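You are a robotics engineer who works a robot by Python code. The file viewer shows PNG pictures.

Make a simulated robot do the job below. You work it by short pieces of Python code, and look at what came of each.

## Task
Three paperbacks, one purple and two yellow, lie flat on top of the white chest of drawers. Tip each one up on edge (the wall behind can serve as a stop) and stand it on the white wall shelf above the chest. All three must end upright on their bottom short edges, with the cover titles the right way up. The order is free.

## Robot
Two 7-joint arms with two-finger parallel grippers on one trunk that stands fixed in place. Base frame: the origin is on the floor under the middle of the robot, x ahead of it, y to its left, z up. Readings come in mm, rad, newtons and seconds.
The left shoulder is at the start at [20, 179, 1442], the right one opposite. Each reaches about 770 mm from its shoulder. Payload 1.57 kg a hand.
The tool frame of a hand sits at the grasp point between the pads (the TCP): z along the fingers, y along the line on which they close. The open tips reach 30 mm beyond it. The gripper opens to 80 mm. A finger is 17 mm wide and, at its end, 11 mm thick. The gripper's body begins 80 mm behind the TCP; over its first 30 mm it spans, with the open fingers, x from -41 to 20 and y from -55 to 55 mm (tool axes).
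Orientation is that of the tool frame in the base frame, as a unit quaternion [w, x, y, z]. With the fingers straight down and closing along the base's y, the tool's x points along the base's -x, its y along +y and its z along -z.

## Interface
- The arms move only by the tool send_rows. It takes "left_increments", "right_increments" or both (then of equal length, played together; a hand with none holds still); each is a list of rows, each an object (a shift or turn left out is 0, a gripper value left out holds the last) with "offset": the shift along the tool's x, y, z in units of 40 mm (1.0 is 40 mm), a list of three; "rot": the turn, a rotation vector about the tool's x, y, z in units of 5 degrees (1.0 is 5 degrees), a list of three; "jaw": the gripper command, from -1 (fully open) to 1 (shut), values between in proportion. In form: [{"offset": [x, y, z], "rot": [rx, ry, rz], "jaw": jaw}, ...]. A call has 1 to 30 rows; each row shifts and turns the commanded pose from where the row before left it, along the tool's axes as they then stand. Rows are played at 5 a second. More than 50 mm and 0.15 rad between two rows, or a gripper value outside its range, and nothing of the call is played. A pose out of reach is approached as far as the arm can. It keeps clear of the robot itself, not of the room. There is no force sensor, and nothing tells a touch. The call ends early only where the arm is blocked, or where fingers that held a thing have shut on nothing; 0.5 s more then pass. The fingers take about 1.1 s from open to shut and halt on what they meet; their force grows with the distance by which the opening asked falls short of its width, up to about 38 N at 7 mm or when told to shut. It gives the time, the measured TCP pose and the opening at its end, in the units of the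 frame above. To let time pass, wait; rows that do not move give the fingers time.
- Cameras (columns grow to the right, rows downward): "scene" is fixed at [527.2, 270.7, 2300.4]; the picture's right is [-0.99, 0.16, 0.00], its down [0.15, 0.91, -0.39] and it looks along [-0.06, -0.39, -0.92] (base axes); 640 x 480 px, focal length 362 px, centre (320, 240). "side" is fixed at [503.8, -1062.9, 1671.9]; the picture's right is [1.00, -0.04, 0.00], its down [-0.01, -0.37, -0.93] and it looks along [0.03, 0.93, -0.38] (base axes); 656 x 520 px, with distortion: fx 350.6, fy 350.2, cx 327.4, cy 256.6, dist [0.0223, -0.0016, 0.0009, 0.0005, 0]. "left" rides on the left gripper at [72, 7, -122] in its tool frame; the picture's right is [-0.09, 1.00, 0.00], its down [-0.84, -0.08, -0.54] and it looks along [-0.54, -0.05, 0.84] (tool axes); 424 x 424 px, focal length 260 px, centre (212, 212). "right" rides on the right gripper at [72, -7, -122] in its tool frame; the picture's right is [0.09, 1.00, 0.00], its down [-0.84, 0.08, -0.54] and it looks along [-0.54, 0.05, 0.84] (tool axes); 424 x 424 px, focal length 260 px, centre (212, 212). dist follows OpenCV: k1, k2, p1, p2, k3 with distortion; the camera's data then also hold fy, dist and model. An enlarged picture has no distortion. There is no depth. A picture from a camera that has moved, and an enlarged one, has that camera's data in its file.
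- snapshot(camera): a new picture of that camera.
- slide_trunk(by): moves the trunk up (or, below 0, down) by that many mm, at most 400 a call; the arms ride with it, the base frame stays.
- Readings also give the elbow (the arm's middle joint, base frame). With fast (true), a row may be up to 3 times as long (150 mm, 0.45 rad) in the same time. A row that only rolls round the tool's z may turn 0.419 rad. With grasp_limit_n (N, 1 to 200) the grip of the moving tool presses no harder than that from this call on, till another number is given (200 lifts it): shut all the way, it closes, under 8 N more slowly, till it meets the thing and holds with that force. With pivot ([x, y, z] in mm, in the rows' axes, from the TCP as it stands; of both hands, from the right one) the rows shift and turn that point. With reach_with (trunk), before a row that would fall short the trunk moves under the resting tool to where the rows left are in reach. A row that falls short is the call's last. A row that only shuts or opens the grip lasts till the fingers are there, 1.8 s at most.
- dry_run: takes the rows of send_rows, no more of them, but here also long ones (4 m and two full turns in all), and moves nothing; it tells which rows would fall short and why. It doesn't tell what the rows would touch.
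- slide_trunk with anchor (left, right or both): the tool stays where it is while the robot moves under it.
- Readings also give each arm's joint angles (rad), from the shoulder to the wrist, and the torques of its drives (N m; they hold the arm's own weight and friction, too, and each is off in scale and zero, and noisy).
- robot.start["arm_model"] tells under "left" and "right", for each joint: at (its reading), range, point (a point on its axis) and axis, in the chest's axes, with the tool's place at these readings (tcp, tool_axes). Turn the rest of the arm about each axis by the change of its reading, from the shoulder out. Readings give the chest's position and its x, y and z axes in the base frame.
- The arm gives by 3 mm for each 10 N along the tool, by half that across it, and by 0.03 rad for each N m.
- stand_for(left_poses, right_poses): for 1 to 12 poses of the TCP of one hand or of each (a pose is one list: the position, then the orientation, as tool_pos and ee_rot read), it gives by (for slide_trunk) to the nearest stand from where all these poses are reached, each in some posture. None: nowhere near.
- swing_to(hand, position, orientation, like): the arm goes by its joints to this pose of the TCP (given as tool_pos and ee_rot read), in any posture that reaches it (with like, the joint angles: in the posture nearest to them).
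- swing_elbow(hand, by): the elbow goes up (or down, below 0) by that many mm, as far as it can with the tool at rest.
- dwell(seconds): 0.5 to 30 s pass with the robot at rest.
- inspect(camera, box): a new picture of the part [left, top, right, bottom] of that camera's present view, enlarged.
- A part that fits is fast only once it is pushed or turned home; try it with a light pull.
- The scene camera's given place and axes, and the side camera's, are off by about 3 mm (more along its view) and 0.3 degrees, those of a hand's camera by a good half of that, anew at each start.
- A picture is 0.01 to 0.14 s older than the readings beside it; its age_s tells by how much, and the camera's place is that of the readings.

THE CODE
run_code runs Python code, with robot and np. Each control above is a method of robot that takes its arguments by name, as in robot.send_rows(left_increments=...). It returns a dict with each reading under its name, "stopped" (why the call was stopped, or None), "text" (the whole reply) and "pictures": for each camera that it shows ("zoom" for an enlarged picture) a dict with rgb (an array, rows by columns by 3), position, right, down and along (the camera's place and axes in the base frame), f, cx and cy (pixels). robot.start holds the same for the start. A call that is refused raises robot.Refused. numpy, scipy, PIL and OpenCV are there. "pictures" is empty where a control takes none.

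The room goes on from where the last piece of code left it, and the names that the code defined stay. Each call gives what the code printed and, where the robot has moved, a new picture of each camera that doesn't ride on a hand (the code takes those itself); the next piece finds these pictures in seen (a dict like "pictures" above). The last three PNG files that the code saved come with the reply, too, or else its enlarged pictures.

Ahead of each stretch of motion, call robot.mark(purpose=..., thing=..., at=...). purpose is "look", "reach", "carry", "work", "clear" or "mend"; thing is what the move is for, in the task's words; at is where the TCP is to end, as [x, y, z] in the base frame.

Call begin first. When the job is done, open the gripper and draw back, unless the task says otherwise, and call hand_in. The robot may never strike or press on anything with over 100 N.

Request:
begin()

```text
The code runs in /workdir/runs/start0.
clock: 0.0
left_tool_pos: [277.3, 16.1, 1619.5]
left_ee_rot: [0.0, 0.0, 1.0, 0.0]
left_width: 80.0
left_joint angles: [2.641, 0.241, -1.717, 1.213, -0.592, 2.011, -2.016]
left_joint torques: [7.16, 2.13, 2.65, -3.52, 0.06, 0.0, -0.06]
left_elbow: [162.0, 220.8, 1695.6]
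right_tool_pos: [210.9, -179.9, 1620.0]
right_ee_rot: [0.0, 0.0, 1.0, 0.001]
right_width: 79.7
right_joint angles: [0.026, 2.525, 0.833, 1.593, -0.422, 2.011, -2.393]
right_joint torques: [4.38, 2.85, 2.32, -4.54, -0.03, 0.06, -0.08]
right_elbow: [35.5, -334.0, 1693.7]
trunk travel left (down, up): [-495.0, 75.0]
chest position: [-0.4, 0.1, 1443.4]
chest axes: [[1.0, -0.0002, 0.0], [0.0002, 1.0, 0.0], [0.0, 0.0, 1.0]]
at 0 s; pictures: scene, side
```

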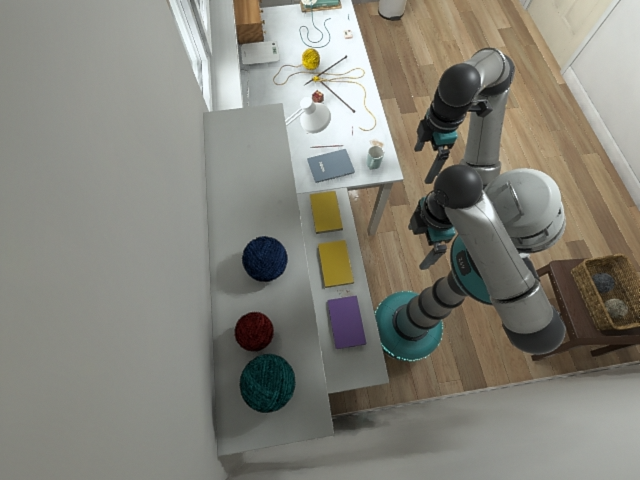

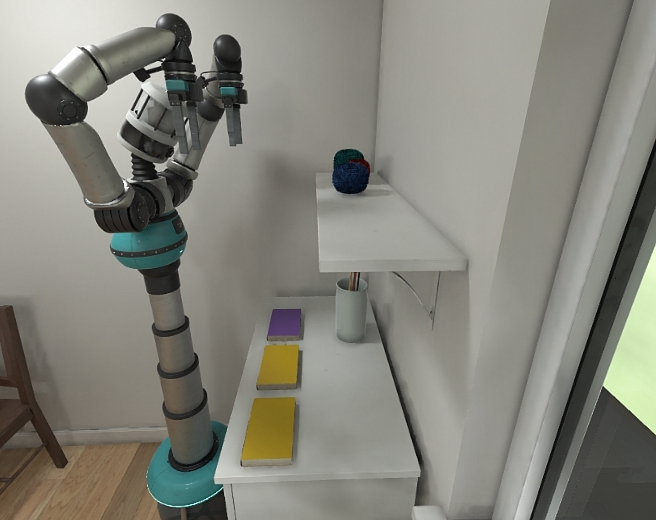

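```python
import json
print(robot.start.keys())
print(robot.start['text'])
print(robot.start['arm_model'])
for k,p in robot.start['pictures'].items():
    print(k,{a:b for a,b in p.items() if a!='rgb'})
a=robot.inspect(camera='side',box=[200,280,440,490])
b=robot.inspect(camera='scene',box=[280,170,420,370])
print(a['text'])
print({k:v for k,v in a['pictures']['zoom'].items() if k!='rgb'}, a['pictures']['zoom']['rgb'].shape)
```

```text
dict_keys(['stopped', 'text', 'clock', 'left_tool_pos', 'left_ee_rot', 'left_width', 'left_joint angles', 'left_joint torques', 'left_elbow', 'right_tool_pos', 'right_ee_rot', 'right_width', 'right_joint angles', 'right_joint torques', 'right_elbow', 'trunk travel left (down, up)', 'chest position', 'chest axes', 'pictures', 'arm_model'])
clock: 0.0
left_tool_pos: [277.3, 16.1, 1619.5]
left_ee_rot: [0.0, 0.0, 1.0, 0.0]
left_width: 80.0
left_joint angles: [2.641, 0.241, -1.717, 1.213, -0.592, 2.011, -2.016]
left_joint torques: [7.16, 2.13, 2.65, -3.52, 0.06, 0.0, -0.06]
left_elbow: [162.0, 220.8, 1695.6]
right_tool_pos: [210.9, -179.9, 1620.0]
right_ee_rot: [0.0, 0.0, 1.0, 0.001]
right_width: 79.7
right_joint angles: [0.026, 2.525, 0.833, 1.593, -0.422, 2.011, -2.393]
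right_joint torques: [4.38, 2.85, 2.32, -4.54, -0.03, 0.06, -0.08]
right_elbow: [35.5, -334.0, 1693.7]
trunk travel left (down, up): [-495.0, 75.0]
chest position: [-0.4, 0.1, 1443.4]
chest axes: [[1.0, -0.0002, 0.0], [0.0002, 1.0, 0.0], [0.0, 0.0, 1.0]]
{'left': {'at': [2.64138, 0.24068, -1.7181, 1.21283, -0.59202, 2.00992, -2.01516], 'range': [[-1.15192, 2.96706], [-0.40143, 2.56563], [-2.56563, 2.56563], [0.03491, 2.51327], [-2.86234, 2.86234], [-2.00713, 2.00713], [-3.00197, 3.00197]], 'point': [[20.0, 113.2, 0.0], [20.0, 179.2, 0.0], [60.7, 200.0, 74.4], [162.5, 221.4, 252.0], [206.0, 167.1, 309.9], [277.2, 17.9, 387.9], [277.2, 17.8, 332.9]], 'axis': [[0.0, -1.0, 0.0], [-0.8775, 0.0, 0.4796], [-0.4658, -0.2384, -0.8522], [0.8512, 0.1426, -0.5051], [-0.3897, 0.8162, -0.4264], [0.9025, 0.4307, -0.0004], [-0.0002, 0.0015, 1.0]], 'slides': [False, False, False, False, False, False, False], 'tcp': [277.2, 17.6, 177.9], 'tool_axes': [[-1.0, -0.0009, -0.0002], [-0.0009, 1.0, -0.0015], [0.0002, -0.0015, -1.0]]}, 'right': {'at': [0.02548, 2.52514, 0.83182, 1.59418, -0.4215, 2.00992, -2.39197], 'range': [[-1.15192, 2.96706], [-0.40143, 2.56563], [-2.56563, 2.56563], [0.03491, 2.51327], [-2.86234, 2.86234], [-2.00713, 2.00713], [-3.00197, 3.00197]], 'point': [[20.0, -113.2, 0.0], [20.0, -179.2, 0.0], [18.2, -229.7, 71.3], [32.7, -330.5, 250.1], [89.5, -293.5, 310.1], [210.7, -180.8, 387.8], [210.7, -180.8, 332.8]], 'axis': [[0.0, -1.0, 0.0], [-0.9997, 0.0, -0.0255], [-0.0208, -0.5782, 0.8156], [-0.7489, 0.5495, 0.3704], [0.6627, 0.6164, 0.4253], [-0.6812, 0.7321, 0.0002], [0.0, 0.0002, -1.0]], 'slides': [False, False, False, False, False, False, False], 'tcp': [210.7, -180.7, 177.8], 'tool_axes': [[-1.0, 0.0002, 0.0], [0.0002, 1.0, 0.0002], [0.0, 0.0002, -1.0]]}}
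scene {'position': array([ 527.2,  270.7, 2300.4]), 'right': array([-0.9871,  0.1604,  0.    ]), 'down': array([ 0.1477,  0.9089, -0.3901]), 'along': array([-0.0626, -0.385 , -0.9208]), 'f': 362.0, 'cx': 320.0, 'cy': 240.0, 'age_s': 0.029}
right {'position': array([ 138.2, -187.3, 1741.3]), 'right': array([-0.0906,  0.9959, -0.0011]), 'down': array([0.8369, 0.0768, 0.5421]), 'along': array([ 0.5399,  0.0482, -0.8404]), 'f': 260.5, 'cx': 212.0, 'cy': 212.0, 'age_s': 0.017}
left {'position': array([ 206. ,   24.3, 1741.4]), 'right': array([ 0.093 ,  0.9956, -0.0024]), 'down': array([ 0.8365, -0.0768,  0.5424]), 'along': array([ 0.5399, -0.0526, -0.8401]), 'f': 260.5, 'cx': 212.0, 'cy': 212.0, 'age_s': 0.05}
side {'position': array([  503.8, -1062.9,  1671.9]), 'right': array([ 0.9994, -0.0355,  0.    ]), 'down': array([-0.0133, -0.3749, -0.927 ]), 'along': array([ 0.0329,  0.9264, -0.3751]), 'f': 350.6, 'cx': 327.4, 'cy': 256.6, 'fy': 350.2, 'dist': array([ 0.0223, -0.0016,  0.0009,  0.0005,  0.    ]), 'model': 'radial', 'age_s': 0.045}
2.51 times; it has an f, cx and cy of its own
{'position': array([  503.8, -1062.9,  1671.9]), 'right': array([ 0.9994, -0.0355,  0.    ]), 'down': array([-0.0133, -0.3749, -0.927 ]), 'along': array([ 0.0329,  0.9264, -0.3751]), 'f': 879.3, 'cx': 346.4, 'cy': -58.6, 'age_s': 0.045} (521, 656, 3)
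at 0 s; pictures: 002_zoom.png, 003_zoom.png
```

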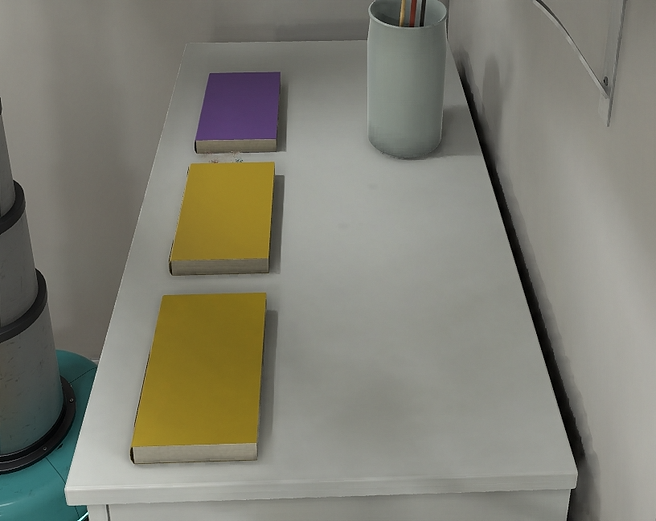

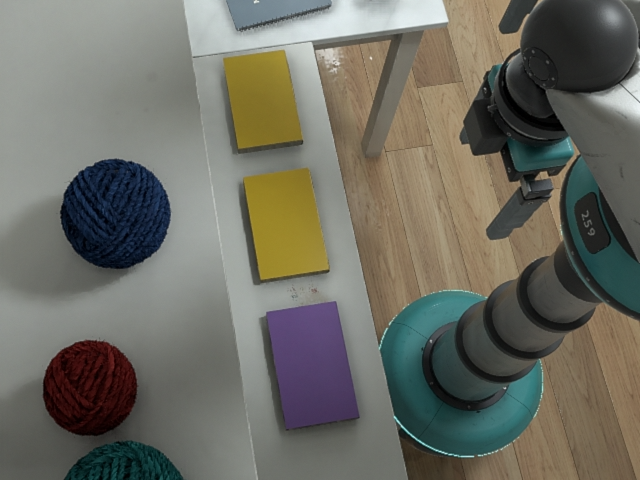

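```python
from PIL import Image
import cv2
def save(p,name,scale=1):
    im=Image.fromarray(np.asarray(p['rgb']).astype(np.uint8))
    if scale!=1: im=im.resize((int(im.width*scale),int(im.height*scale)),Image.LANCZOS)
    im.save(name)
L0=robot.snapshot(camera='left')['pictures']['left']
R0=robot.snapshot(camera='right')['pictures']['right']
save(L0,'l0.png',2);save(R0,'r0.png',2)
```

```text
at 0 s; pictures: l0.png, r0.png
```

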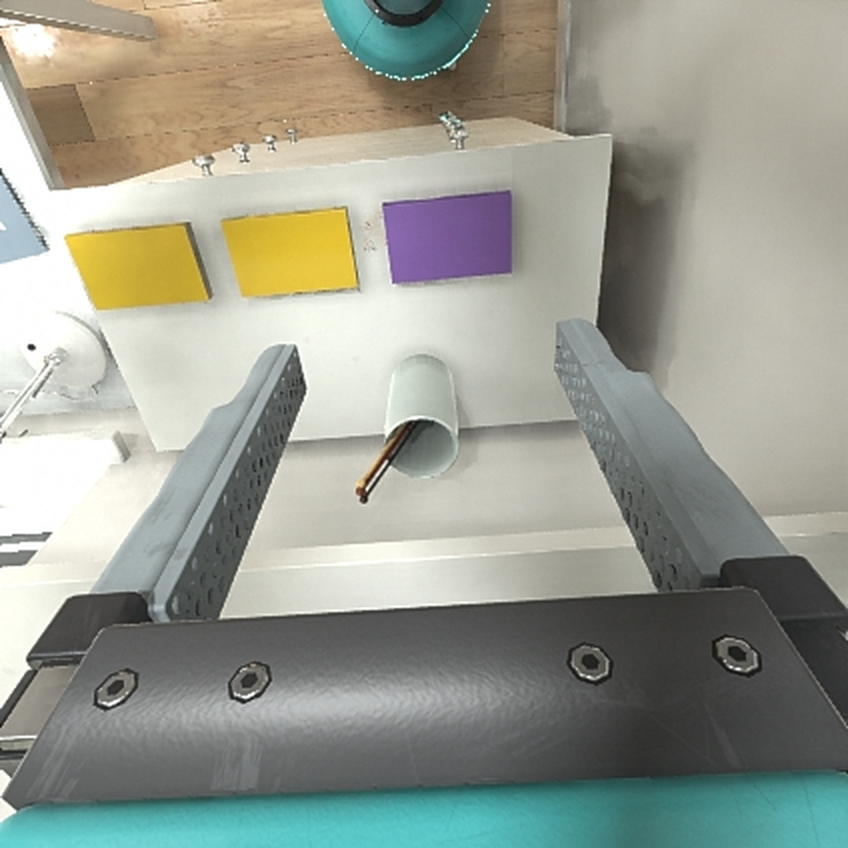

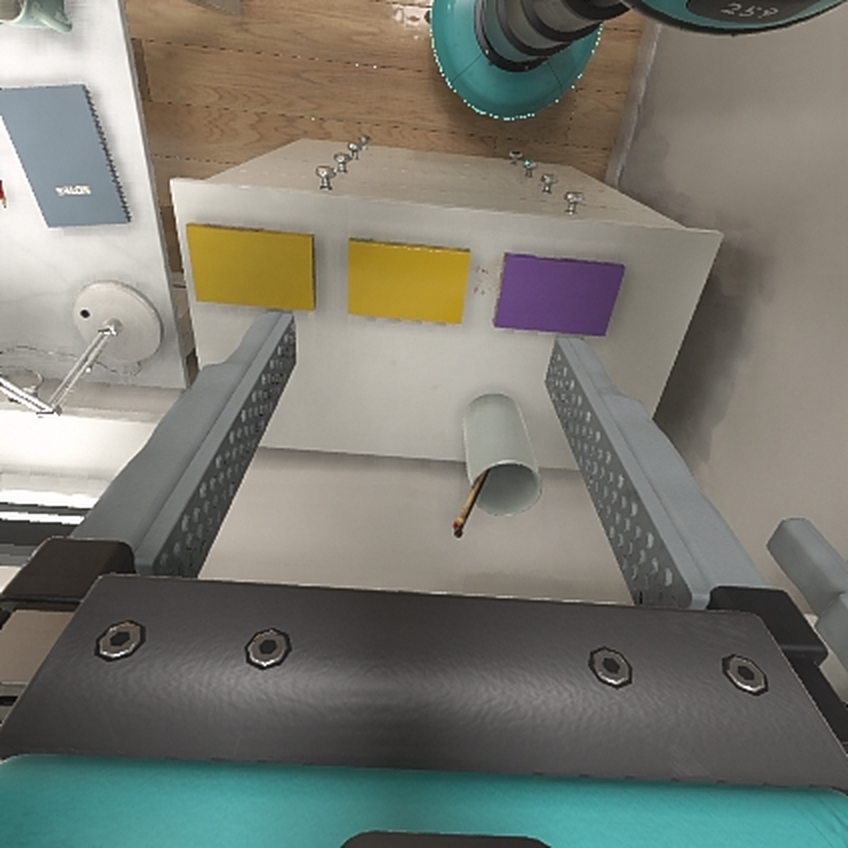

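```python
def zoom(cam,box,name=None):
    p=robot.inspect(camera=cam,box=box)['pictures']['zoom']
    if name: save(p,name)
    return p
z1=zoom('right',[85,95,165,175],'a.png')
z2=zoom('right',[165,100,245,180],'b.png')
z3=zoom('right',[240,105,320,185],'c.png')
print(z1['rgb'].shape)
```

```text
(424, 424, 3)
at 0 s; pictures: a.png, b.png, c.png
```

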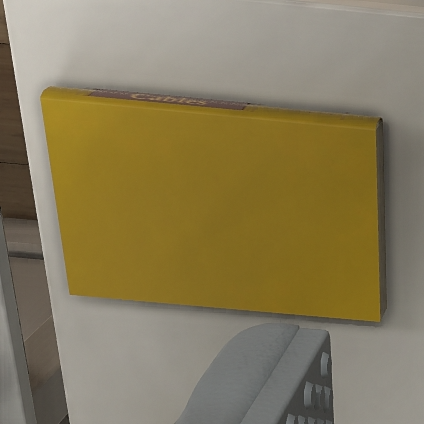

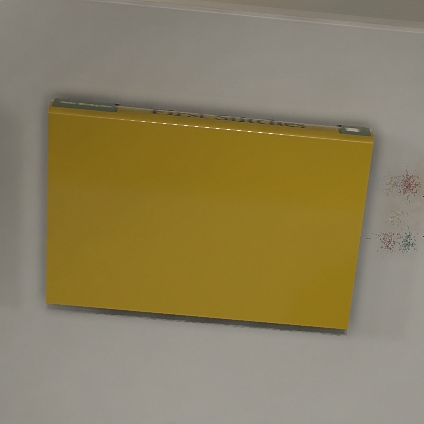

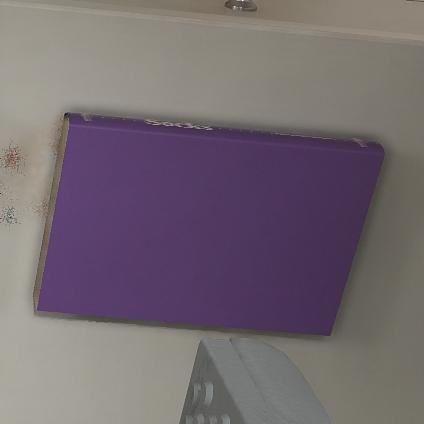

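```python
s1=zoom('side',[205,380,345,490],'a.png')
s2=zoom('side',[220,290,360,400],'b.png')
s3=zoom('side',[300,130,500,290],'c.png')
```

```text
at 0 s; pictures: a.png, b.png, c.png
```

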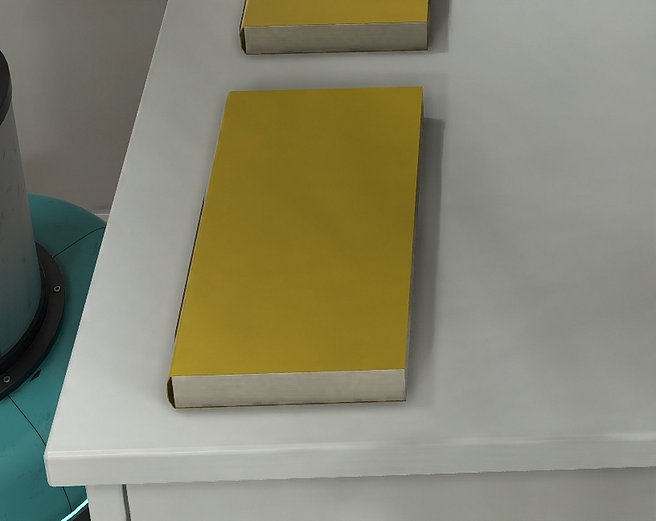

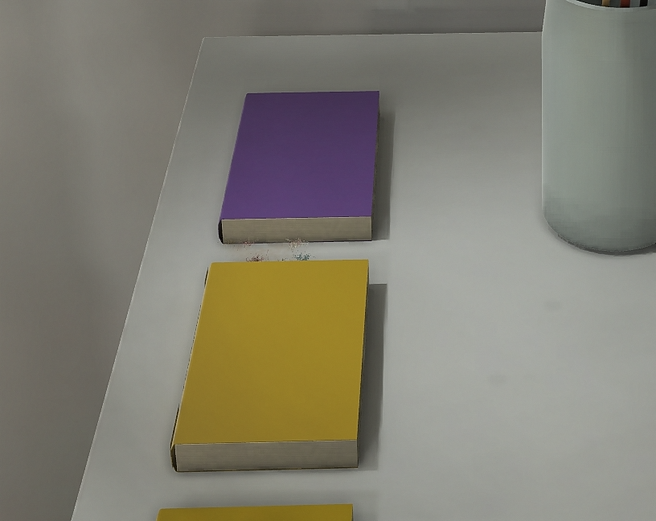

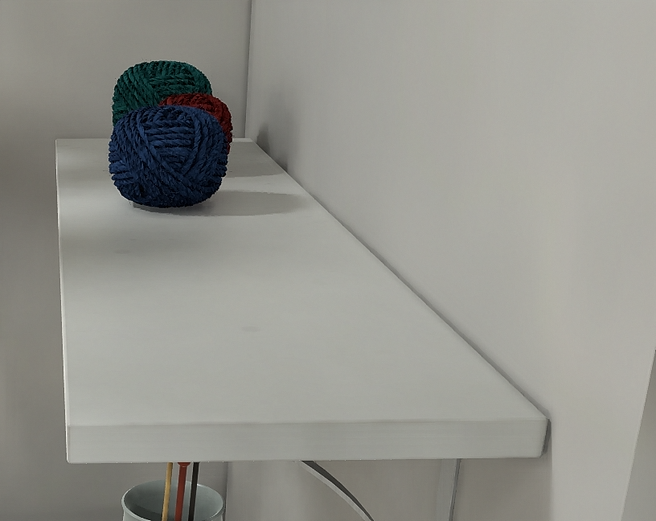

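```python
c1=zoom('scene',[270,175,390,265],'a.png')
c2=zoom('scene',[270,230,430,350],'b.png')
c3=zoom('scene',[200,290,440,470],'c.png')
```

```text
at 0 s; pictures: a.png, b.png, c.png
```

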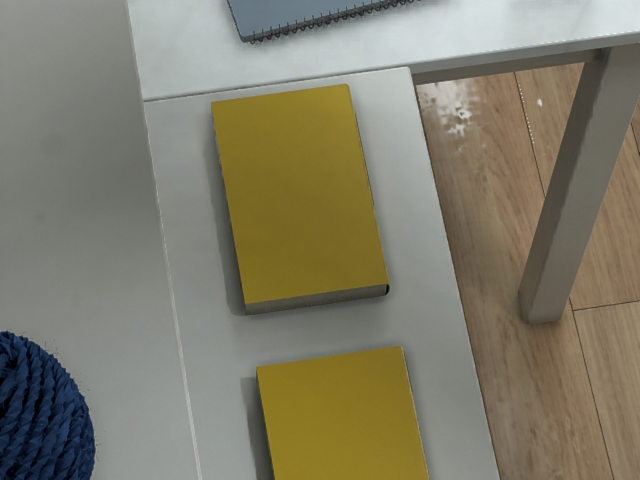

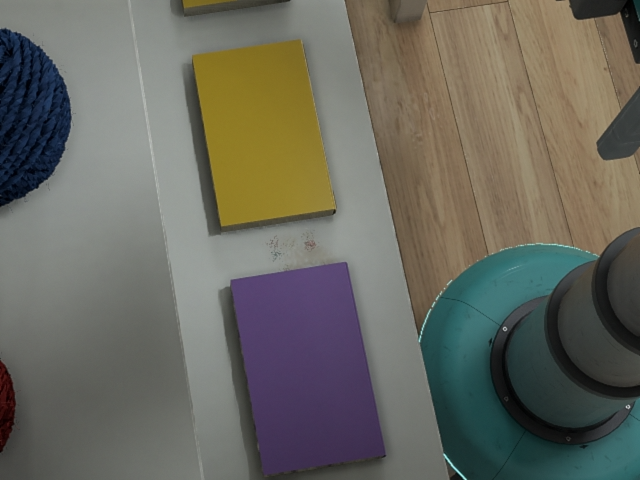

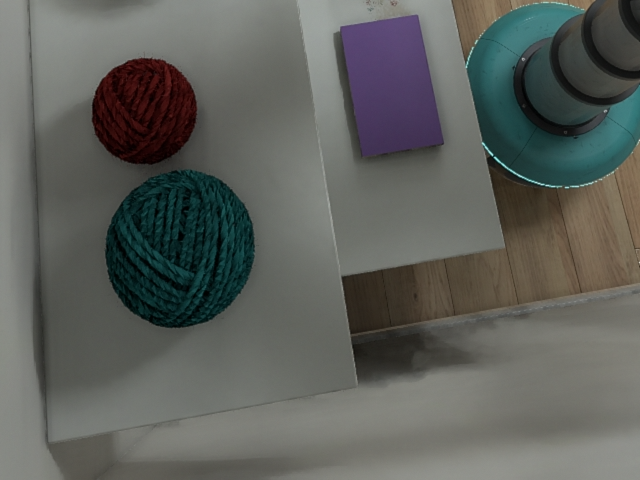

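```python
np.set_printoptions(precision=1,suppress=True,linewidth=160)
def ray(p,u,v):
    x=(u-p['cx'])/p['f']; y=(v-p['cy'])/p.get('fy',p['f'])
    if p.get('dist') is not None:
        K=np.array([[p['f'],0,p['cx']],[0,p['fy'],p['cy']],[0,0,1]])
        x,y=cv2.undistortPoints(np.array([[[u,v]]],float),K,np.array(p['dist']))[0,0]
    d=np.array(p['along'])+x*np.array(p['right'])+y*np.array(p['down'])
    return np.array(p['position'],float),d/np.linalg.norm(d)
def tri(*obs):
    A=np.zeros((3,3));b=np.zeros(3);rs=[]
    for p,u,v in obs:
        o,d=ray(p,u,v);M=np.eye(3)-np.outer(d,d);A+=M;b+=M@o;rs.append((o,M))
    X=np.linalg.solve(A,b)
    return X,np.array([np.linalg.norm(M@(X-o)) for o,M in rs])
def hit(p,u,v,val,ax=2):
    o,d=ray(p,u,v);return o+d*(val-o[ax])/d[ax]
def proj(p,X):
    d=np.array(X,float)-np.array(p['position']);z=d@np.array(p['along'])
    x=d@np.array(p['right'])/z;y=d@np.array(p['down'])/z
    if p.get('dist') is not None:
        k1,k2,p1,p2,k3=p['dist'];r2=x*x+y*y;s=1+k1*r2+k2*r2*r2
        x,y=x*s+2*p1*x*y+p2*(r2+2*x*x),y*s+p1*(r2+2*y*y)+2*p2*x*y
    return np.array([p['cx']+p['f']*x,p['cy']+p.get('fy',p['f'])*y])
SC=robot.start['pictures']['scene'];SD=robot.start['pictures']['side']
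pts={
'Y1 fore,-y':[(s1,405,369),(c1,211,101),(z1,69.5,294)],
'Y1 fore,+y':[(s1,422,86.5),(c1,244,304),(z1,380,321)],
'Y1 spine,-y':[(s1,172,376),(c1,348,84.5),(z1,40,97)],
'Y1 spine,+y':[(s1,229,92),(c1,387,284),(z1,377,126)],
'Y2 fore,-y':[(s2,357,439),(c2,192,56),(z2,47,303)],
'Y2 fore,+y':[(s2,368.5,260),(c2,220,226),(z2,346,329)],
'Y2 spine,-y':[(s2,175,443),(c2,301,40),(z2,49,110)],
'Y2 spine,+y':[(s2,210,263),(c2,334,209),(z2,373,141)],
'P fore,-y':[(s2,371,216),(c2,230,279),(z3,37,310)],
'P fore,+y':[(s2,379,91),(c2,263,475),(z3,331,336)],
'P spine,-y':[(s2,221,219),(c2,346,262),(z3,69,123)],
'P spine,+y':[(s2,247,93),(c2,384,455),(z3,384,153)],
'chest front,-y':[(s1,46,452),(c1,411,67),(R0,171/2,179/2)],
'chest front,+y':[(s2,203,38),(c3,505,248),(R0,723/2,233/2),(L0,612/2,135/2)],
'shelf front,-y':[(s3,66,427),(SC,282,103.5)],
'shelf back,-y':[(s3,548,419),(SC,204,112)],
'shelf front,+y':[(s3,55,139),(c3,357,386)],
'shelf back,+y':[(s3,254,140),(c3,48,443)],
}
for k,o in pts.items(): print(k,*tri(*o))
```

```text
Y1 fore,-y [ 444.4 -506.6  967.7] [1.3 4.1 4.6]
Y1 fore,+y [ 444.9 -328.1  967.3] [2.3 4.7 4.7]
Y1 spine,-y [ 334.8 -505.7  967. ] [1.2 4.9 5.5]
Y1 spine,+y [ 334.7 -327.5  966.3] [2.1 4.6 4.7]
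Y2 fore,-y [ 445.  -275.1  966.9] [2.1 4.3 4.6]
Y2 fore,+y [445.6 -98.1 966.9] [3.  4.4 4.5]
Y2 spine,-y [ 334.9 -274.9  967. ] [2.  4.3 5.1]
Y2 spine,+y [335.1 -97.4 966.7] [3.3 4.8 4.5]
P fore,-y [445.1 -45.6 967.4] [2.7 3.8 4. ]
P fore,+y [445.6 133.5 967.1] [3.3 3.8 3.7]
P spine,-y [335.2 -45.  966.7] [2.8 4.1 4.8]
P spine,+y [335.8 133.3 966.8] [3.6 4.3 4.6]
chest front,-y [ 278.2 -525.2  945.1] [1.3 4.1 5. ]
chest front,+y [280.1 271.7 943. ] [4.7 5.7 4.9 3.9]
shelf front,-y [ 510.  -543.9 1453.9] [1.1 1.1]
shelf back,-y [ 746.1 -547.9 1455.8] [1.6 1.6]
shelf front,+y [ 509.7  352.7 1458.1] [1.9 1.9]
shelf back,+y [ 750.6  352.9 1455.4] [1. 1.]
at 0 s; pictures: none, as the robot has not moved
```

```python
s4=zoom('side',[360,400,490,503],'a.png')
s5=zoom('side',[140,55,270,158],'b.png')
c4=zoom('scene',[380,90,520,195],'c.png')
```

```text
at 0 s; pictures: a.png, b.png, c.png
```

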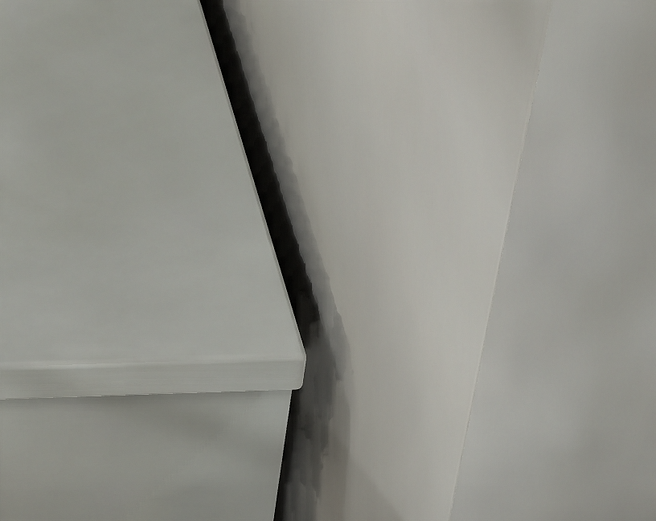

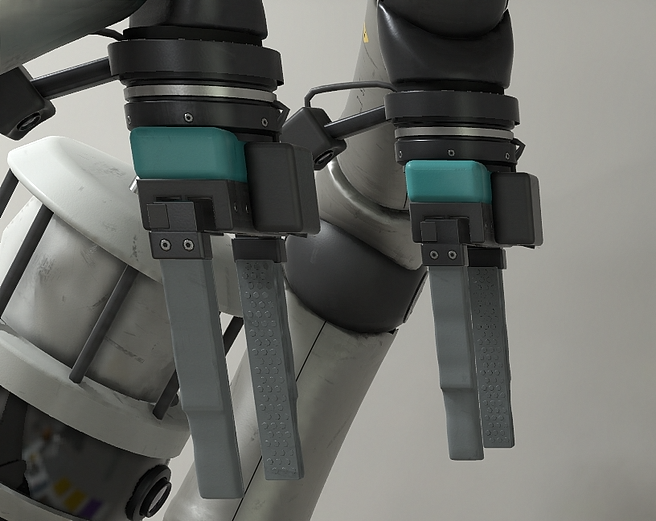

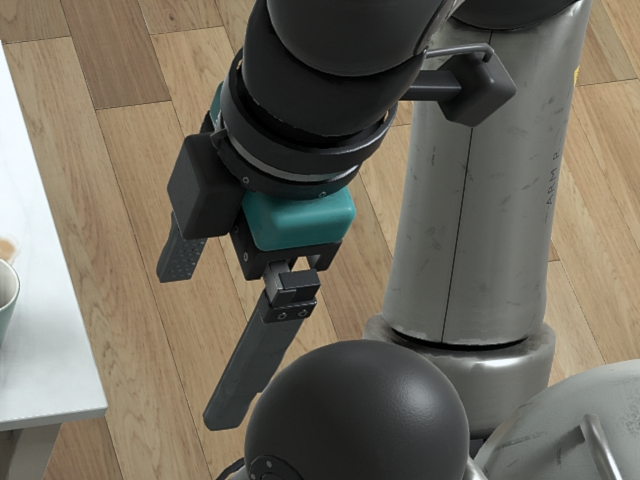

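```python
z4=zoom('right',[85,140,175,230],'a.png')
z5=zoom('right',[255,155,345,245],'b.png')
l1=zoom('left',[20,50,320,350],'c.png'); save(l1,'c.png',2)
```

```text
at 0 s; pictures: a.png, b.png, c.png
```

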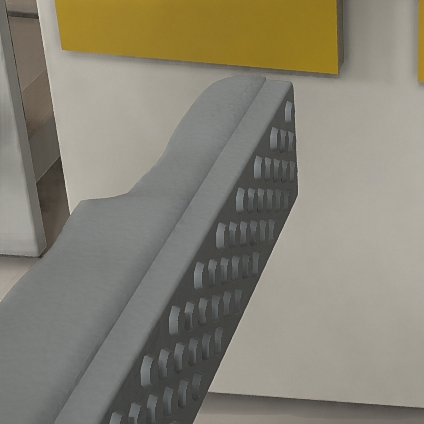

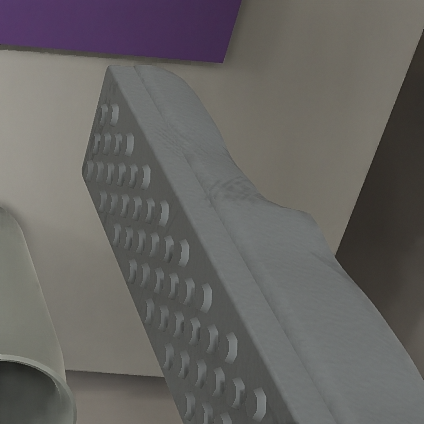

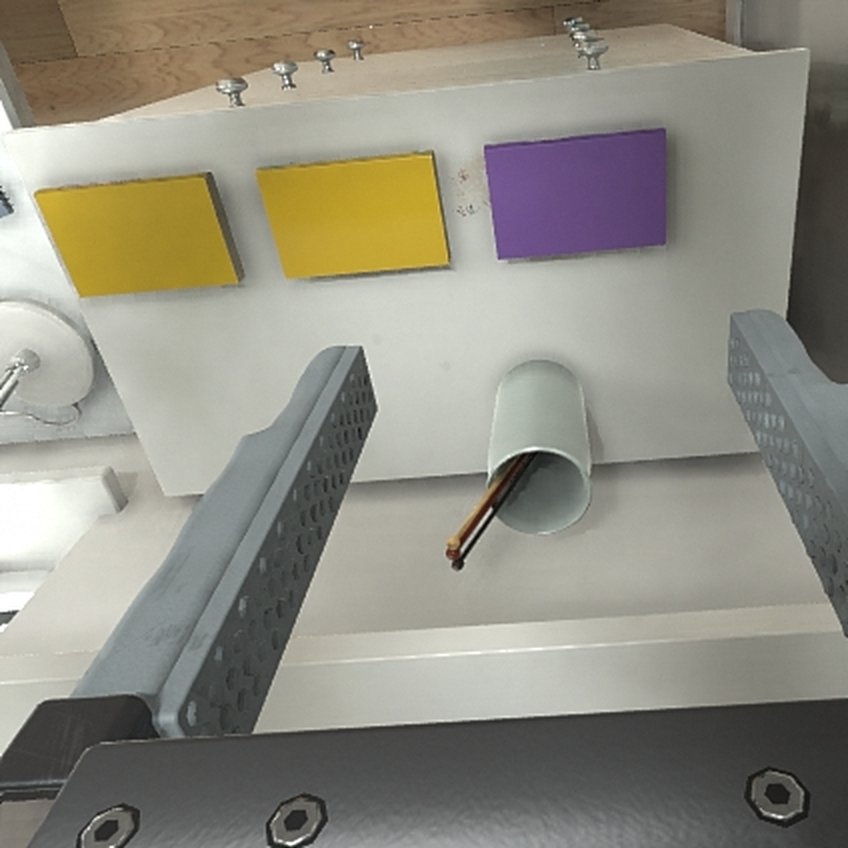

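```python
from scipy.spatial.transform import Rotation as Rot
from scipy.optimize import least_squares
def q2R(q): return Rot.from_quat([q[1],q[2],q[3],q[0]]).as_matrix()
def R2q(R):
    q=Rot.from_matrix(R).as_quat(); return [float(q[3]),float(q[0]),float(q[1]),float(q[2])]
S=robot.start
PR=np.array(S['right_tool_pos']);RR=q2R(S['right_ee_rot']);PL=np.array(S['left_tool_pos']);RL=q2R(S['left_ee_rot'])
print('finger profile (tool frame) on plane x=8.5')
for uv in [(292,84),(264,79),(240,76),(222,79),(205,92),(180,125),(160,162),(130,193),(80,200),(50,250),(0,304)]:
    print(uv,RR.T@(hit(z4,*uv,PR[0]-8.5,0)-PR))
for uv in [(108,67),(134,65),(165,68),(190,92),(225,150),(260,195),(308,212),(335,260),(423,375)]:
    print(uv,RR.T@(hit(z5,*uv,PR[0]-8.5,0)-PR))
print(RR.T@(hit(z4,298,195,PR[0]+8.5,0)-PR),RR.T@(hit(z5,82,172,PR[0]+8.5,0)-PR))
for p,n in [(s1,'side'),(s2,'side'),(s3,'side'),(s4,'side'),(s5,'side'),(SD,'side'),(c1,'scene'),(c2,'scene'),(c3,'scene'),(c4,'scene'),(SC,'scene'),(z1,'right'),(z2,'right'),(z3,'right'),(z4,'right'),(z5,'right'),(R0,'right'),(L0,'left'),(l1,'left')]: p['cam']=n
l2=zoom('left',[28,92,112,176],'a.png');l3=zoom('left',[104,85,188,169],'b.png');l4=zoom('left',[182,78,266,162],'c.png')
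for p in (l2,l3,l4): p['cam']='left'
```

```text
finger profile (tool frame) on plane x=8.5
(292, 84) [  8.5 -43.2  36.1]
(264, 79) [  8.5 -47.2  37. ]
(240, 76) [  8.5 -50.5  37.3]
(222, 79) [  8.5 -52.5  35.7]
(205, 92) [  8.5 -53.4  30.8]
(180, 125) [  8.5 -53.5  19.9]
(160, 162) [  8.5 -52.7   9.2]
(130, 193) [  8.5 -53.5   0.9]
(80, 200) [  8.5 -58.   -1.7]
(50, 250) [  8.5 -57.1 -12.8]
(0, 304) [  8.5 -57.7 -23.4]
(108, 67) [ 8.5 41.2 36. ]
(134, 65) [ 8.5 45.2 37.6]
(165, 68) [ 8.5 49.5 37.5]
(190, 92) [ 8.5 51.  29.8]
(225, 150) [ 8.5 50.8 12.9]
(260, 195) [ 8.5 51.6  1.9]
(308, 212) [ 8.5 56.2 -1.3]
(335, 260) [  8.5  55.5 -11.5]
(423, 375) [  8.5  56.4 -31.2]
[ -8.5 -43.3  36.9] [-8.5 41.5 37.1]
at 0 s; pictures: a.png, b.png, c.png
```

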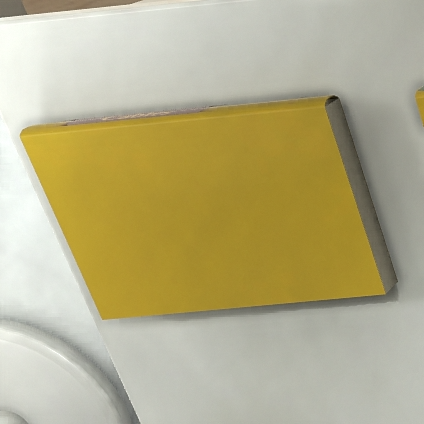

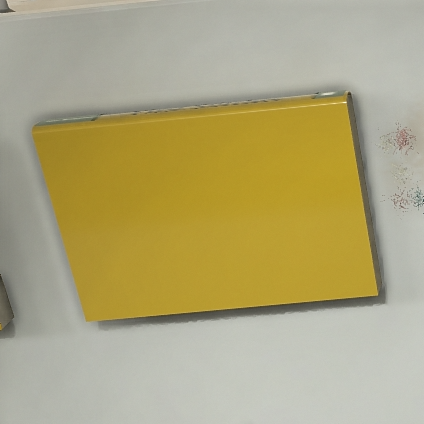

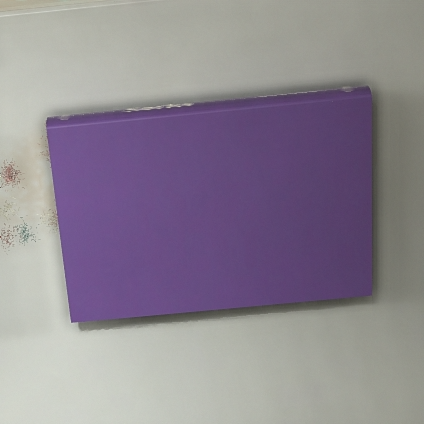

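```python
pts['Y1 fore,-y'].append((l2,102,319));pts['Y1 fore,+y'].append((l2,385,294))
pts['Y1 spine,-y'].append((l2,21,136));pts['Y1 spine,+y'].append((l2,326,107))
pts['Y2 fore,-y'].append((l3,85.5,321));pts['Y2 fore,+y'].append((l3,378,295))
pts['Y2 spine,-y'].append((l3,32,135));pts['Y2 spine,+y'].append((l3,346,102))
pts['P fore,-y'].append((l4,71,322));pts['P fore,+y'].append((l4,372,296))
pts['P spine,-y'].append((l4,47,128));pts['P spine,+y'].append((l4,371,96))
pts['chest back,-y']=[(s4,305,353),(l1,165/2,496/2)]
pts['Y1 low fore,-y']=[(s1,405.5,401),(s1,405.5,401)]
pts.pop('Y1 low fore,-y')
pts['Y1 low fore,+y']=[(c1,245,314),(l2,397.5,282)]
for uv,x in [((361/2,347/2),8.5),((378/2,408/2),-8.5),((731/2,314/2),8.5),((727/2,378/2),-8.5)]:
    print(RL.T@(hit(l1,*uv,PL[0]-x,0)-PL))
cams=['side','scene','right','left']
def adj(p,d):
    q=dict(p);R=Rot.from_rotvec(d[3:]).as_matrix()
    q['position']=np.array(p['position'])+d[:3]
    for k in('right','down','along'): q[k]=R@np.array(p[k])
    return q
names=list(pts)
X0=np.array([tri(*pts[k])[0] for k in names])
# fingertip inner corners (x offset of the finger is free)
def tips(xo):
    return [(z4,292,84,PR+RR@[xo+8.5,-40,30]),(z4,298,195,PR+RR@[xo-8.5,-40,30]),(z5,108,67,PR+RR@[xo+8.5,40,30]),(z5,82,172,PR+RR@[xo-8.5,40,30]),
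    (l1,361/2,347/2,PL+RL@[xo+8.5,-40,30]),(l1,378/2,408/2,PL+RL@[xo-8.5,-40,30]),(l1,731/2,314/2,PL+RL@[xo+8.5,40,30]),(l1,727/2,378/2,PL+RL@[xo-8.5,40,30]),
    (s5,268,480,PR+RR@[xo+8.5,40,30]),(s5,304,479,PR+RR@[xo-8.5,40,30]),(s5,484,448,PL+RL@[xo+8.5,40,30]),(s5,514,447,PL+RL@[xo-8.5,40,30])]
def res(v):
    D={c:v[6*i:6*i+6] for i,c in enumerate(cams)};xo=v[24];X=v[25:].reshape(-1,3);r=[]
    for k,x in zip(names,X):
        for p,u,w in pts[k]:
            s=(2.5 if 'spine' in k or 'chest' in k or 'shelf' in k else 1.0) if p['f']>700 else 0.8
            r+=list((proj(adj(p,D[p['cam']]),x)-[u,w])/s)
    for p,u,w,x in tips(xo): r+=list((proj(adj(p,D[p['cam']]),x)-[u,w])/(5 if p['cam']=='right' else 1.7))
    for c in cams:
        s=1 if c in('side','scene') else .57
        r+=list(D[c][:3]/(3*s))+list(D[c][3:]/(np.radians(.3)*s))
    g=dict(zip(names,X))
    zs=[g[k][2] for k in names if 'shelf' in k];r+=list((np.array(zs)-np.mean(zs))/.5)
    zs=[g[k][2] for k in names if 'chest' in k or 'low' in k];r+=list((np.array(zs)-np.mean(zs))/.5)
    r.append(xo/2)
    return np.array(r)
sol=least_squares(res,np.r_[np.zeros(25),X0.ravel()],x_scale='jac')
D={c:sol.x[6*i:6*i+6] for i,c in enumerate(cams)}
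cov=np.linalg.inv(sol.jac.T@sol.jac);sd=np.sqrt(np.diag(cov))
print('cost',sol.cost,len(sol.fun),'xo',sol.x[24])
for c in cams: print(c,D[c][:3],np.round(np.degrees(D[c][3:]),2).tolist())
for k,x,s in zip(names,sol.x[25:].reshape(-1,3),sd[25:].reshape(-1,3)): print(k,x,s)
G=dict(zip(names,sol.x[25:].reshape(-1,3)))
A=lambda p,c=None: adj(p,D[c or p['cam']])
print('thick Y1',hit(A(s1),405,369,G['Y1 fore,-y'][1],1),hit(A(s1),405.5,401,G['Y1 fore,-y'][1],1),hit(A(s1),167,388,G['Y1 fore,-y'][1],1))
print('thick Y2',hit(A(s2),357,439,G['Y2 fore,-y'][1],1),hit(A(s2),358,467,G['Y2 fore,-y'][1],1),hit(A(s2),170.5,455,G['Y2 fore,-y'][1],1))
print('thick P',hit(A(s2),371,216,G['P fore,-y'][1],1),hit(A(s2),372,240,G['P fore,-y'][1],1),hit(A(s2),218.5,230,G['P fore,-y'][1],1))
```

```text
[  8.5 -37.9  26.1]
[ -8.5 -38.5  29.4]
[ 8.5 42.3 26.7]
[-8.5 42.8 30.1]
cost 22.698220424544417 191 xo 0.8130439173645632
side [-2.4 -0.9  2. ] [-0.06, -0.13, -0.07]
scene [-0.3 -3.  -0.9] [-0.21, 0.2, 0.18]
right [ 2.2  1.2 -0.4] [-0.02, -0.02, -0.0]
left [-0.7 -2.1 -1.1] [0.02, 0.13, 0.05]
Y1 fore,-y [ 444.1 -508.7  971.7] [1.7 1.4 2.1]
Y1 fore,+y [ 444.2 -330.9  972. ] [1.7 1.3 1.9]
Y1 spine,-y [ 335.3 -508.1  971.3] [1.8 1.6 2.3]
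Y1 spine,+y [ 335.  -330.3  971.1] [1.8 1.4 2.3]
Y2 fore,-y [ 444.2 -278.4  972.1] [1.7 1.2 1.9]
Y2 fore,+y [ 444.5 -101.7  971.8] [1.7 1.2 1.9]
Y2 spine,-y [ 335.5 -278.3  972.2] [1.8 1.4 2.4]
Y2 spine,+y [ 335.1 -101.5  972.3] [1.8 1.4 2.6]
P fore,-y [444.  -49.5 972.5] [1.7 1.2 1.9]
P fore,+y [444.4 128.  972.7] [1.7 1.4 2. ]
P spine,-y [335.2 -49.2 972.1] [1.8 1.4 2.6]
P spine,+y [335.4 127.6 972.5] [1.8 1.7 2.9]
chest front,-y [ 279.1 -527.7  949.9] [1.9 1.7 2.3]
chest front,+y [279.1 265.1 949.9] [2.  2.3 2.3]
shelf front,-y [ 508.2 -549.6 1457.9] [1.8 2.8 1.3]
shelf back,-y [ 745.3 -550.7 1458.2] [2.3 2.8 1.4]
shelf front,+y [ 508.   346.5 1458.1] [2.2 2.3 1.4]
shelf back,+y [ 746.5  346.7 1458. ] [2.3 2.4 1.4]
chest back,-y [ 726.2 -528.7  950. ] [2.4 1.9 2.3]
Y1 low fore,+y [ 444.4 -331.6  950. ] [1.8 1.4 2.3]
thick Y1 [ 444.3 -508.7  971.7] [ 443.8 -508.7  950.4] [ 332.7 -508.7  964.1]
thick Y2 [ 444.2 -278.4  971.9] [ 444.2 -278.4  950.5] [ 332.2 -278.4  963.2]
thick P [444.1 -49.5 972.5] [444.2 -49.5 951.5] [332.8 -49.5 962.9]
at 0 s; pictures: none, as the robot has not moved
```

```python
s6=zoom('side',[315,250,455,361],'a.png');s6['cam']='side'
r6=zoom('right',[205,185,295,275],'b.png');r6['cam']='right'
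s7=zoom('side',[0,0,400,317],'c.png');s7['cam']='side'
print('blue',tri((A(s3),168,157),(A(SC),265,259)))
print('pot rim centre',tri((A(SD),351.5,285),(A(L0),422/2,447/2),(A(R0),508/2,487/2)))
print('needle tips',tri((A(L0),361/2,491/2),(A(R0),457/2,527/2)))
print('pot base front (from side)',hit(A(s2),612,253,950),hit(A(s2),543,215,950),'from left',hit(A(l1),542/2,360/2,950))
AM=S['arm_model']
def fk(hand,q,chest,allp=False):
    m=AM[hand];R=np.eye(3);t=np.zeros(3);P=[];Ax=[]
    for i in range(7):
        p=np.array(m['point'][i]);a=np.array(m['axis'][i]);a=a/np.linalg.norm(a)
        P.append(R@p+t+chest);Ax.append(R@a)
        Ri=Rot.from_rotvec(a*(q[i]-m['at'][i])).as_matrix()
        t=t+R@(p-Ri@p);R=R@Ri
    tcp=R@np.array(m['tcp'])+t+chest;Rt=R@np.array(m['tool_axes']).T
    return (tcp,Rt,np.array(P),np.array(Ax)) if allp else (tcp,Rt)
print(fk('right',S['right_joint angles'],np.array(S['chest position'])))
for e in [0.035,0.2,0.3,0.4,0.5,0.6,0.8,1.0,1.5,2,2.3,2.51]:
    q=list(AM['right']['at']);q[3]=e;_,_,P,_=fk('right',q,np.zeros(3),True);print(e,round(np.linalg.norm(P[5]-P[1]),1))
```

```text
blue (array([ 605.9,  -41.5, 1502.4]), array([0.2, 0.2]))
pot rim centre (array([ 621.4,  -19.9, 1147.1]), array([0.3, 1. , 1. ]))
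needle tips (array([ 625.2,  -98.2, 1231.6]), array([1.1, 1.1]))
pot base front (from side) [619.2 -69.  950. ] [571.8 -20.  950. ] from left [574.3 -14.8 950. ]
(array([ 210.1, -180.7, 1621.7]), array([[-1., -0.,  0.],
       [-0.,  1.,  0.],
       [-0.,  0., -1.]]))
0.035 560.9
0.2 562.9
0.3 562.2
0.4 560.1
0.5 556.6
0.6 551.8
0.8 537.9
1.0 518.7
1.5 448.6
2 350.8
2.3 281.2
2.51 228.8
at 0 s; pictures: a.png, b.png, c.png
```

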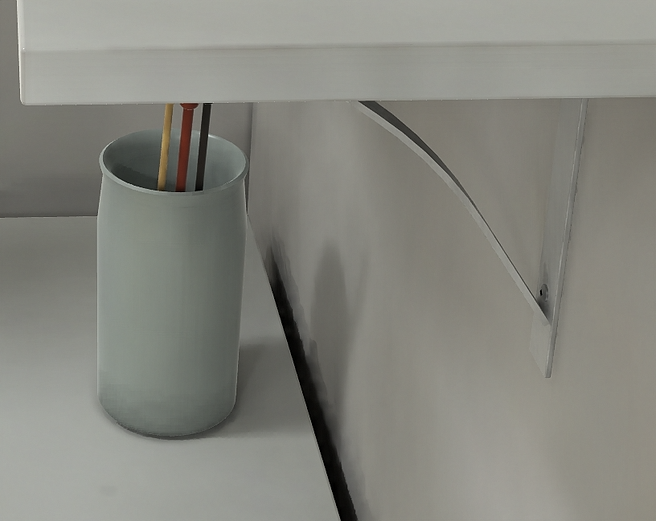

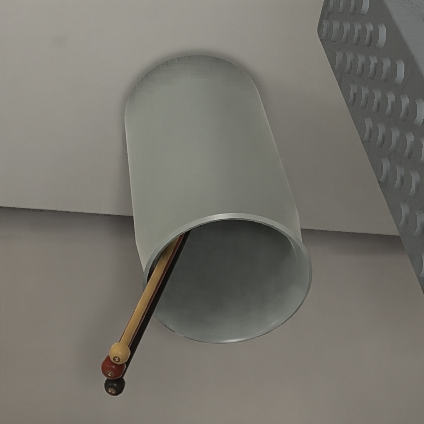

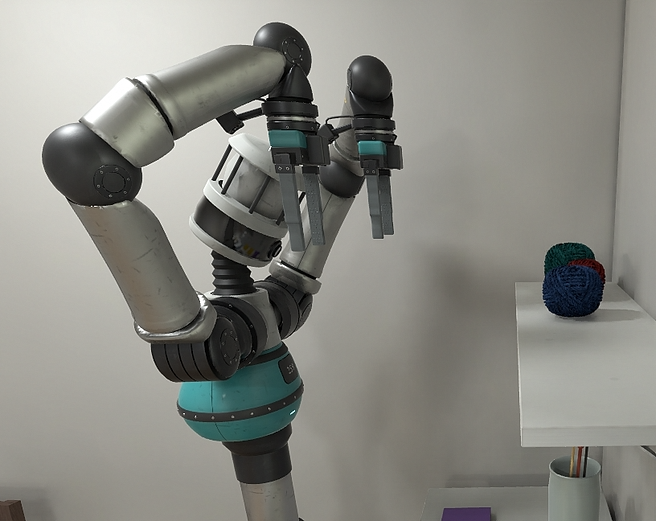

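```python
print('bracket foot',hit(A(s6),549,378,747,0))
yb=hit(A(s6),549,378,747,0)[1];print('brace',hit(A(s6),355,102,yb,1),hit(A(s6),460,195,yb,1))
print('window reveal corner',hit(A(s4),500,260,747,0))
rad=np.radians
Z0=950.;XW=747.;GAP=20.;W=111.5;T=21.5;H=177.5;ZS=1458.;XO=0.8
def rv(a,deg): return Rot.from_rotvec(np.array(a,float)*rad(deg)).as_matrix()
ex,ey,ez=np.eye(3)
def hk_slide(th,g=None):
    g=GAP if g is None else g
    t=rad(th);d=max(0,(g-T*np.sin(t))/np.cos(t));return T*np.cos(t)-d*np.sin(t)
def bookframe(th,yc,hk=None):
    hk=hk_slide(th) if hk is None else hk
    Rb=rv(ey,th) # columns u,e,n
    return np.array([XW,yc,Z0+hk])-Rb@[W,0,T],Rb
# v=+1: camera below, the finger that goes under is on the +y side; v=-1: mirrored, camera on top
def Rrel(v,rho,dl,gm):
    B=np.array([[0,0,-v],[0,v,0],[1,0,0]],float).T
    return rv(ex,-v*rho)@rv(ez,-v*dl)@rv(ey,gm)@B
def corner(v,w,f): return np.array([XO-v*8.5,(w/2 if f=='b' else -w/2 if f=='a' else 0),30.])
def gait_pose(v,th,yc,f,pb,rho,dl,gm,w,hk=None):
    O,Rb=bookframe(th,yc,hk);R=Rb@Rrel(v,rho,dl,gm)
    return O+Rb@np.array(pb,float)-R@corner(v,w,f),R
LIM=np.array(AM['right']['range'])
def ik(hand,p,R,chest,q0,it=60):
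    q=np.array(q0,float)
    for _ in range(it):
        t,Rt,P,Ax=fk(hand,q,chest,True)
        e=np.r_[(p-t)/300,Rot.from_matrix(R@Rt.T).as_rotvec()]
        if np.linalg.norm(e)<1e-4:break
        J=np.vstack([np.cross(Ax,t-P).T/300,Ax.T])
        dq=J.T@np.linalg.solve(J@J.T+1e-4*np.eye(6),e);dq*=min(1,.3/np.abs(dq).max())
        q=np.clip(q+dq,LIM[:,0],LIM[:,1])
    return q,np.linalg.norm(e),P
def follow(poses,chest,q,hand='right',n=12):
    for nm,(p,R) in poses:
        p0,R0_=fk(hand,q,chest);r=Rot.from_matrix(R@R0_.T).as_rotvec()
        for s in np.linspace(0,1,n+1)[1:]:
            q,e,P=ik(hand,p0+(p-p0)*s,Rot.from_rotvec(r*s).as_matrix()@R0_,chest,q)
        print(f'{nm:8s}',p,np.round(q,2).tolist(),'err %.3f'%e,'elbow',P[3],'wrist',P[5],'d %.0f'%np.linalg.norm(P[5]-P[1]))
    return q
def pushpose(v,x,y,h,al,w=56):
    R=Rrel(v,0,0,al);return np.array([x,y,Z0+h])-R@corner(v,w,'c'),R
Rplace=np.array([[0,0,1],[0,-1,0],[1,0,0]],float).T
def seq(v,y0,yc,yp,thf):
    w=56;ya=-v*(w/2+8)
    return [('pre',pushpose(v,310,y0-8*v,30,68)),('wall',pushpose(v,XW-W,yc-8*v,14,50)),
    ('tilt',gait_pose(v,35,yc,'a',[0,ya,14],0,0,15,w)),('s1',gait_pose(v,38,yc,'a',[0,ya,14],0,-5,12,w)),
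    ('s2',gait_pose(v,42,yc,'a',[0,ya,14],25,-4,10,w)),('s3',gait_pose(v,48,yc,'a',[0,ya,14],22,28,10,w)),
    ('s4',gait_pose(v,48,yc,'b',[26,10*v,0],25,35,10,w)),('s5',gait_pose(v,52,yc,'b',[26,10*v,0],65,35,10,w)),
    ('s6',gait_pose(v,thf,yc,'b',[40,10*v,0],90,0,0,22)),
    ('mid',(np.array([470,(yc+yp)/2,1230.]),rv(ey,30)@rv(ex,45)@Rplace)),
    ('up',(np.array([385,yp,1400.]),rv(ey,10)@rv(ex,10)@Rplace)),
    ('up2',(np.array([400,yp,1570.]),Rplace)),('place',(np.array([590,yp,1547.]),Rplace))]
ch=np.array([-0.4,0.1,1250.])
q=follow(seq(1,-420,-330,-430,50),ch,S['right_joint angles'],n=30)
q=follow([('back',(np.array([450,-430,1547.]),Rplace))]+seq(-1,-190,-210,-340,55),ch,q,n=30)
```

```text
bracket foot [ 747.  -442.1 1249.5]
brace [ 649.  -442.1 1387.8] [ 697.5 -442.1 1343.3]
window reveal corner [ 747.  -630.7 1131. ]
pre      [ 291.6 -428.  1004.9] [-0.67, 1.02, 0.83, 2.14, -1.95, 1.48, -3.0] err 0.004 elbow [ -48.6 -438.1 1132.1] wrist [ 213.  -428.1 1199.6] d 319
wall     [ 610.3 -338.   982. ] [0.82, 0.69, -0.54, 1.2, -2.38, 1.07, -2.99] err 0.000 elbow [ 207.6 -353.6 1109.3] wrist [ 475.3 -338.1 1142.9] d 494
tilt     [ 626.2 -338.  1038.1] [0.98, 0.68, -0.57, 1.16, -2.34, 1.17, -3.0] err 0.000 elbow [ 228.1 -351.3 1138.3] wrist [ 491.2 -338.1 1199. ] d 500
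s1       [ 627.5 -340.8 1043.9] [1.22, 0.84, -1.07, 1.09, -1.92, 0.96, -3.0] err 0.003 elbow [ 224.1 -379.2 1188.9] wrist [ 493.1 -358.8 1204.2] d 509
s2       [ 626.  -343.6 1042.2] [1.7, 0.82, -1.99, 1.1, -1.57, 0.71, -3.0] err 0.220 elbow [ 236.9 -374.3 1266.9] wrist [ 498.9 -341.3 1209.3] d 508
s3       [ 644.8 -330.5 1037. ] [1.72, 0.52, -2.22, 1.08, -2.16, 0.96, -2.33] err 0.000 elbow [ 282.6 -305.4 1271.9] wrist [ 520.7 -226.9 1171. ] d 510
s4       [ 646.2 -325.7 1039.8] [1.7, 0.46, -2.26, 1.08, -2.27, 1.05, -2.21] err 0.000 elbow [ 290.2 -288.8 1267.6] wrist [ 520.1 -202.9 1154.3] d 510
s5       [ 654.9 -324.4 1048.3] [1.79, 0.56, -2.48, 1.31, -2.75, 0.84, -2.34] err 0.000 elbow [ 273.9 -319.8 1283.9] wrist [ 478.  -241.2 1125.2] d 479
s6       [ 673.7 -327.7 1030.6] [1.51, 0.63, -1.72, 0.74, -1.57, 0.72, -3.0] err 1.554 elbow [ 271.2 -327.2 1230.8] wrist [ 538.6 -327.7 1191.5] d 543
mid      [ 470. -380. 1230.] [2.86, 1.58, -2.55, 2.02, -1.95, 0.92, -3.0] err 1.922 elbow [  45.9 -470.4 1256.6] wrist [ 288.2 -379.8 1335.1] d 346
up       [ 385. -430. 1400.] [0.64, 2.41, -0.56, 1.94, -2.86, -0.25, -3.0] err 1.133 elbow [ -85.1 -384.9 1429.7] wrist [ 178.7 -440.8 1447.3] d 364
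up2      [ 400. -430. 1570.] [0.39, 2.47, -0.17, 1.41, -2.86, -0.55, -3.0] err 1.107 elbow [ -40.8 -364.9 1467.8] wrist [ 185.5 -445.  1591.9] d 464
place    [ 590. -430. 1547.] [-0.47, 2.49, 0.33, 0.72, -2.86, -0.55, -3.0] err 1.121 elbow [ 151.5 -348.5 1448.8] wrist [ 377.4 -441.9 1564.1] d 544
back     [ 450. -430. 1547.] [0.24, 2.41, -0.09, 1.4, -2.86, -0.43, -3.0] err 1.153 elbow [  -4.6 -375.6 1465.4] wrist [ 237.  -443.7 1565.8] d 466
pre      [ 290.1 -182.  1004.3] [-0.62, 2.57, -0.02, 2.51, -2.86, 0.4, -3.0] err 0.917 elbow [ 184.8 -338.1 1431.7] wrist [ 232.7 -231.5 1188. ] d 228
wall     [ 609.1 -202.   981. ] [-1.12, 2.57, 0.04, 1.64, -2.86, 0.33, -3.0] err 1.201 elbow [ 252.  -336.7 1332.3] wrist [ 384.1 -333.1 1096.5] d 424
tilt     [ 625.  -202.  1037.1] [-1.0, 2.57, 0.02, 1.6, -2.86, 0.17, -3.0] err 1.193 elbow [ 240.8 -337.3 1357.9] wrist [ 403.1 -345.6 1142. ] d 432
s1       [ 626.3 -199.2 1042.8] [-0.99, 2.57, -0.06, 1.69, -2.86, 0.23, -3.0] err 1.256 elbow [ 238.7 -339.  1359.6] wrist [ 377.1 -349.8 1127.7] d 415
s2       [ 624.9 -195.7 1041.3] [-0.99, 2.57, 0.02, 1.54, -2.84, 0.04, -3.0] err 0.855 elbow [ 240.  -337.1 1359.8] wrist [ 415.6 -352.2 1154.9] d 443
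s3       [ 643.5 -209.  1036.1] [-1.15, 2.51, 0.74, 0.93, -2.86, -0.69, -3.0] err 0.965 elbow [ 253.7 -334.7 1331.3] wrist [ 520.8 -334.8 1290.4] d 526
s4       [ 644.9 -213.7 1039. ] [-1.15, 2.42, 0.9, 0.91, -2.86, -0.82, -3.0] err 1.104 elbow [ 240.5 -354.  1329. ] wrist [ 510.3 -363.7 1316.3] d 528
s5       [ 654.1 -214.3 1048. ] [-1.15, 2.1, 1.23, 1.53, -2.86, -0.08, -3.0] err 1.137 elbow [ 179.8 -416.2 1311.1] wrist [ 432.8 -322.5 1327.2] d 444
s6       [ 680.2 -210.7 1036. ] [-1.11, 2.57, -0.03, 1.28, -2.86, -0.14, -1.76] err 1.069 elbow [ 250.6 -338.5 1332.6] wrist [ 436.  -403.  1146.8] d 484
mid      [ 470. -275. 1230.] [-0.12, 2.57, -0.12, 2.23, -2.86, 0.32, -3.0] err 0.203 elbow [  77.6 -340.5 1487.1] wrist [ 287.1 -285.1 1325.5] d 297
up       [ 385. -340. 1400.] [0.54, 2.57, -0.41, 2.25, -2.86, 0.04, -3.0] err 0.940 elbow [ -79.9 -347.2 1467.9] wrist [ 187.3 -343.9 1427.2] d 294
up2      [ 400. -340. 1570.] [0.44, 2.57, -0.17, 1.71, -2.86, -0.29, -3.0] err 1.014 elbow [ -57.  -341.7 1480.9] wrist [ 198.5 -374.2 1563. ] d 410
place    [ 590. -340. 1547.] [-0.28, 2.57, 0.17, 1.18, -2.86, -0.16, -3.0] err 1.017 elbow [ 114.9 -333.7 1479.4] wrist [ 376.2 -369.8 1538.7] d 497
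at 0 s; pictures: none, as the robot has not moved
```

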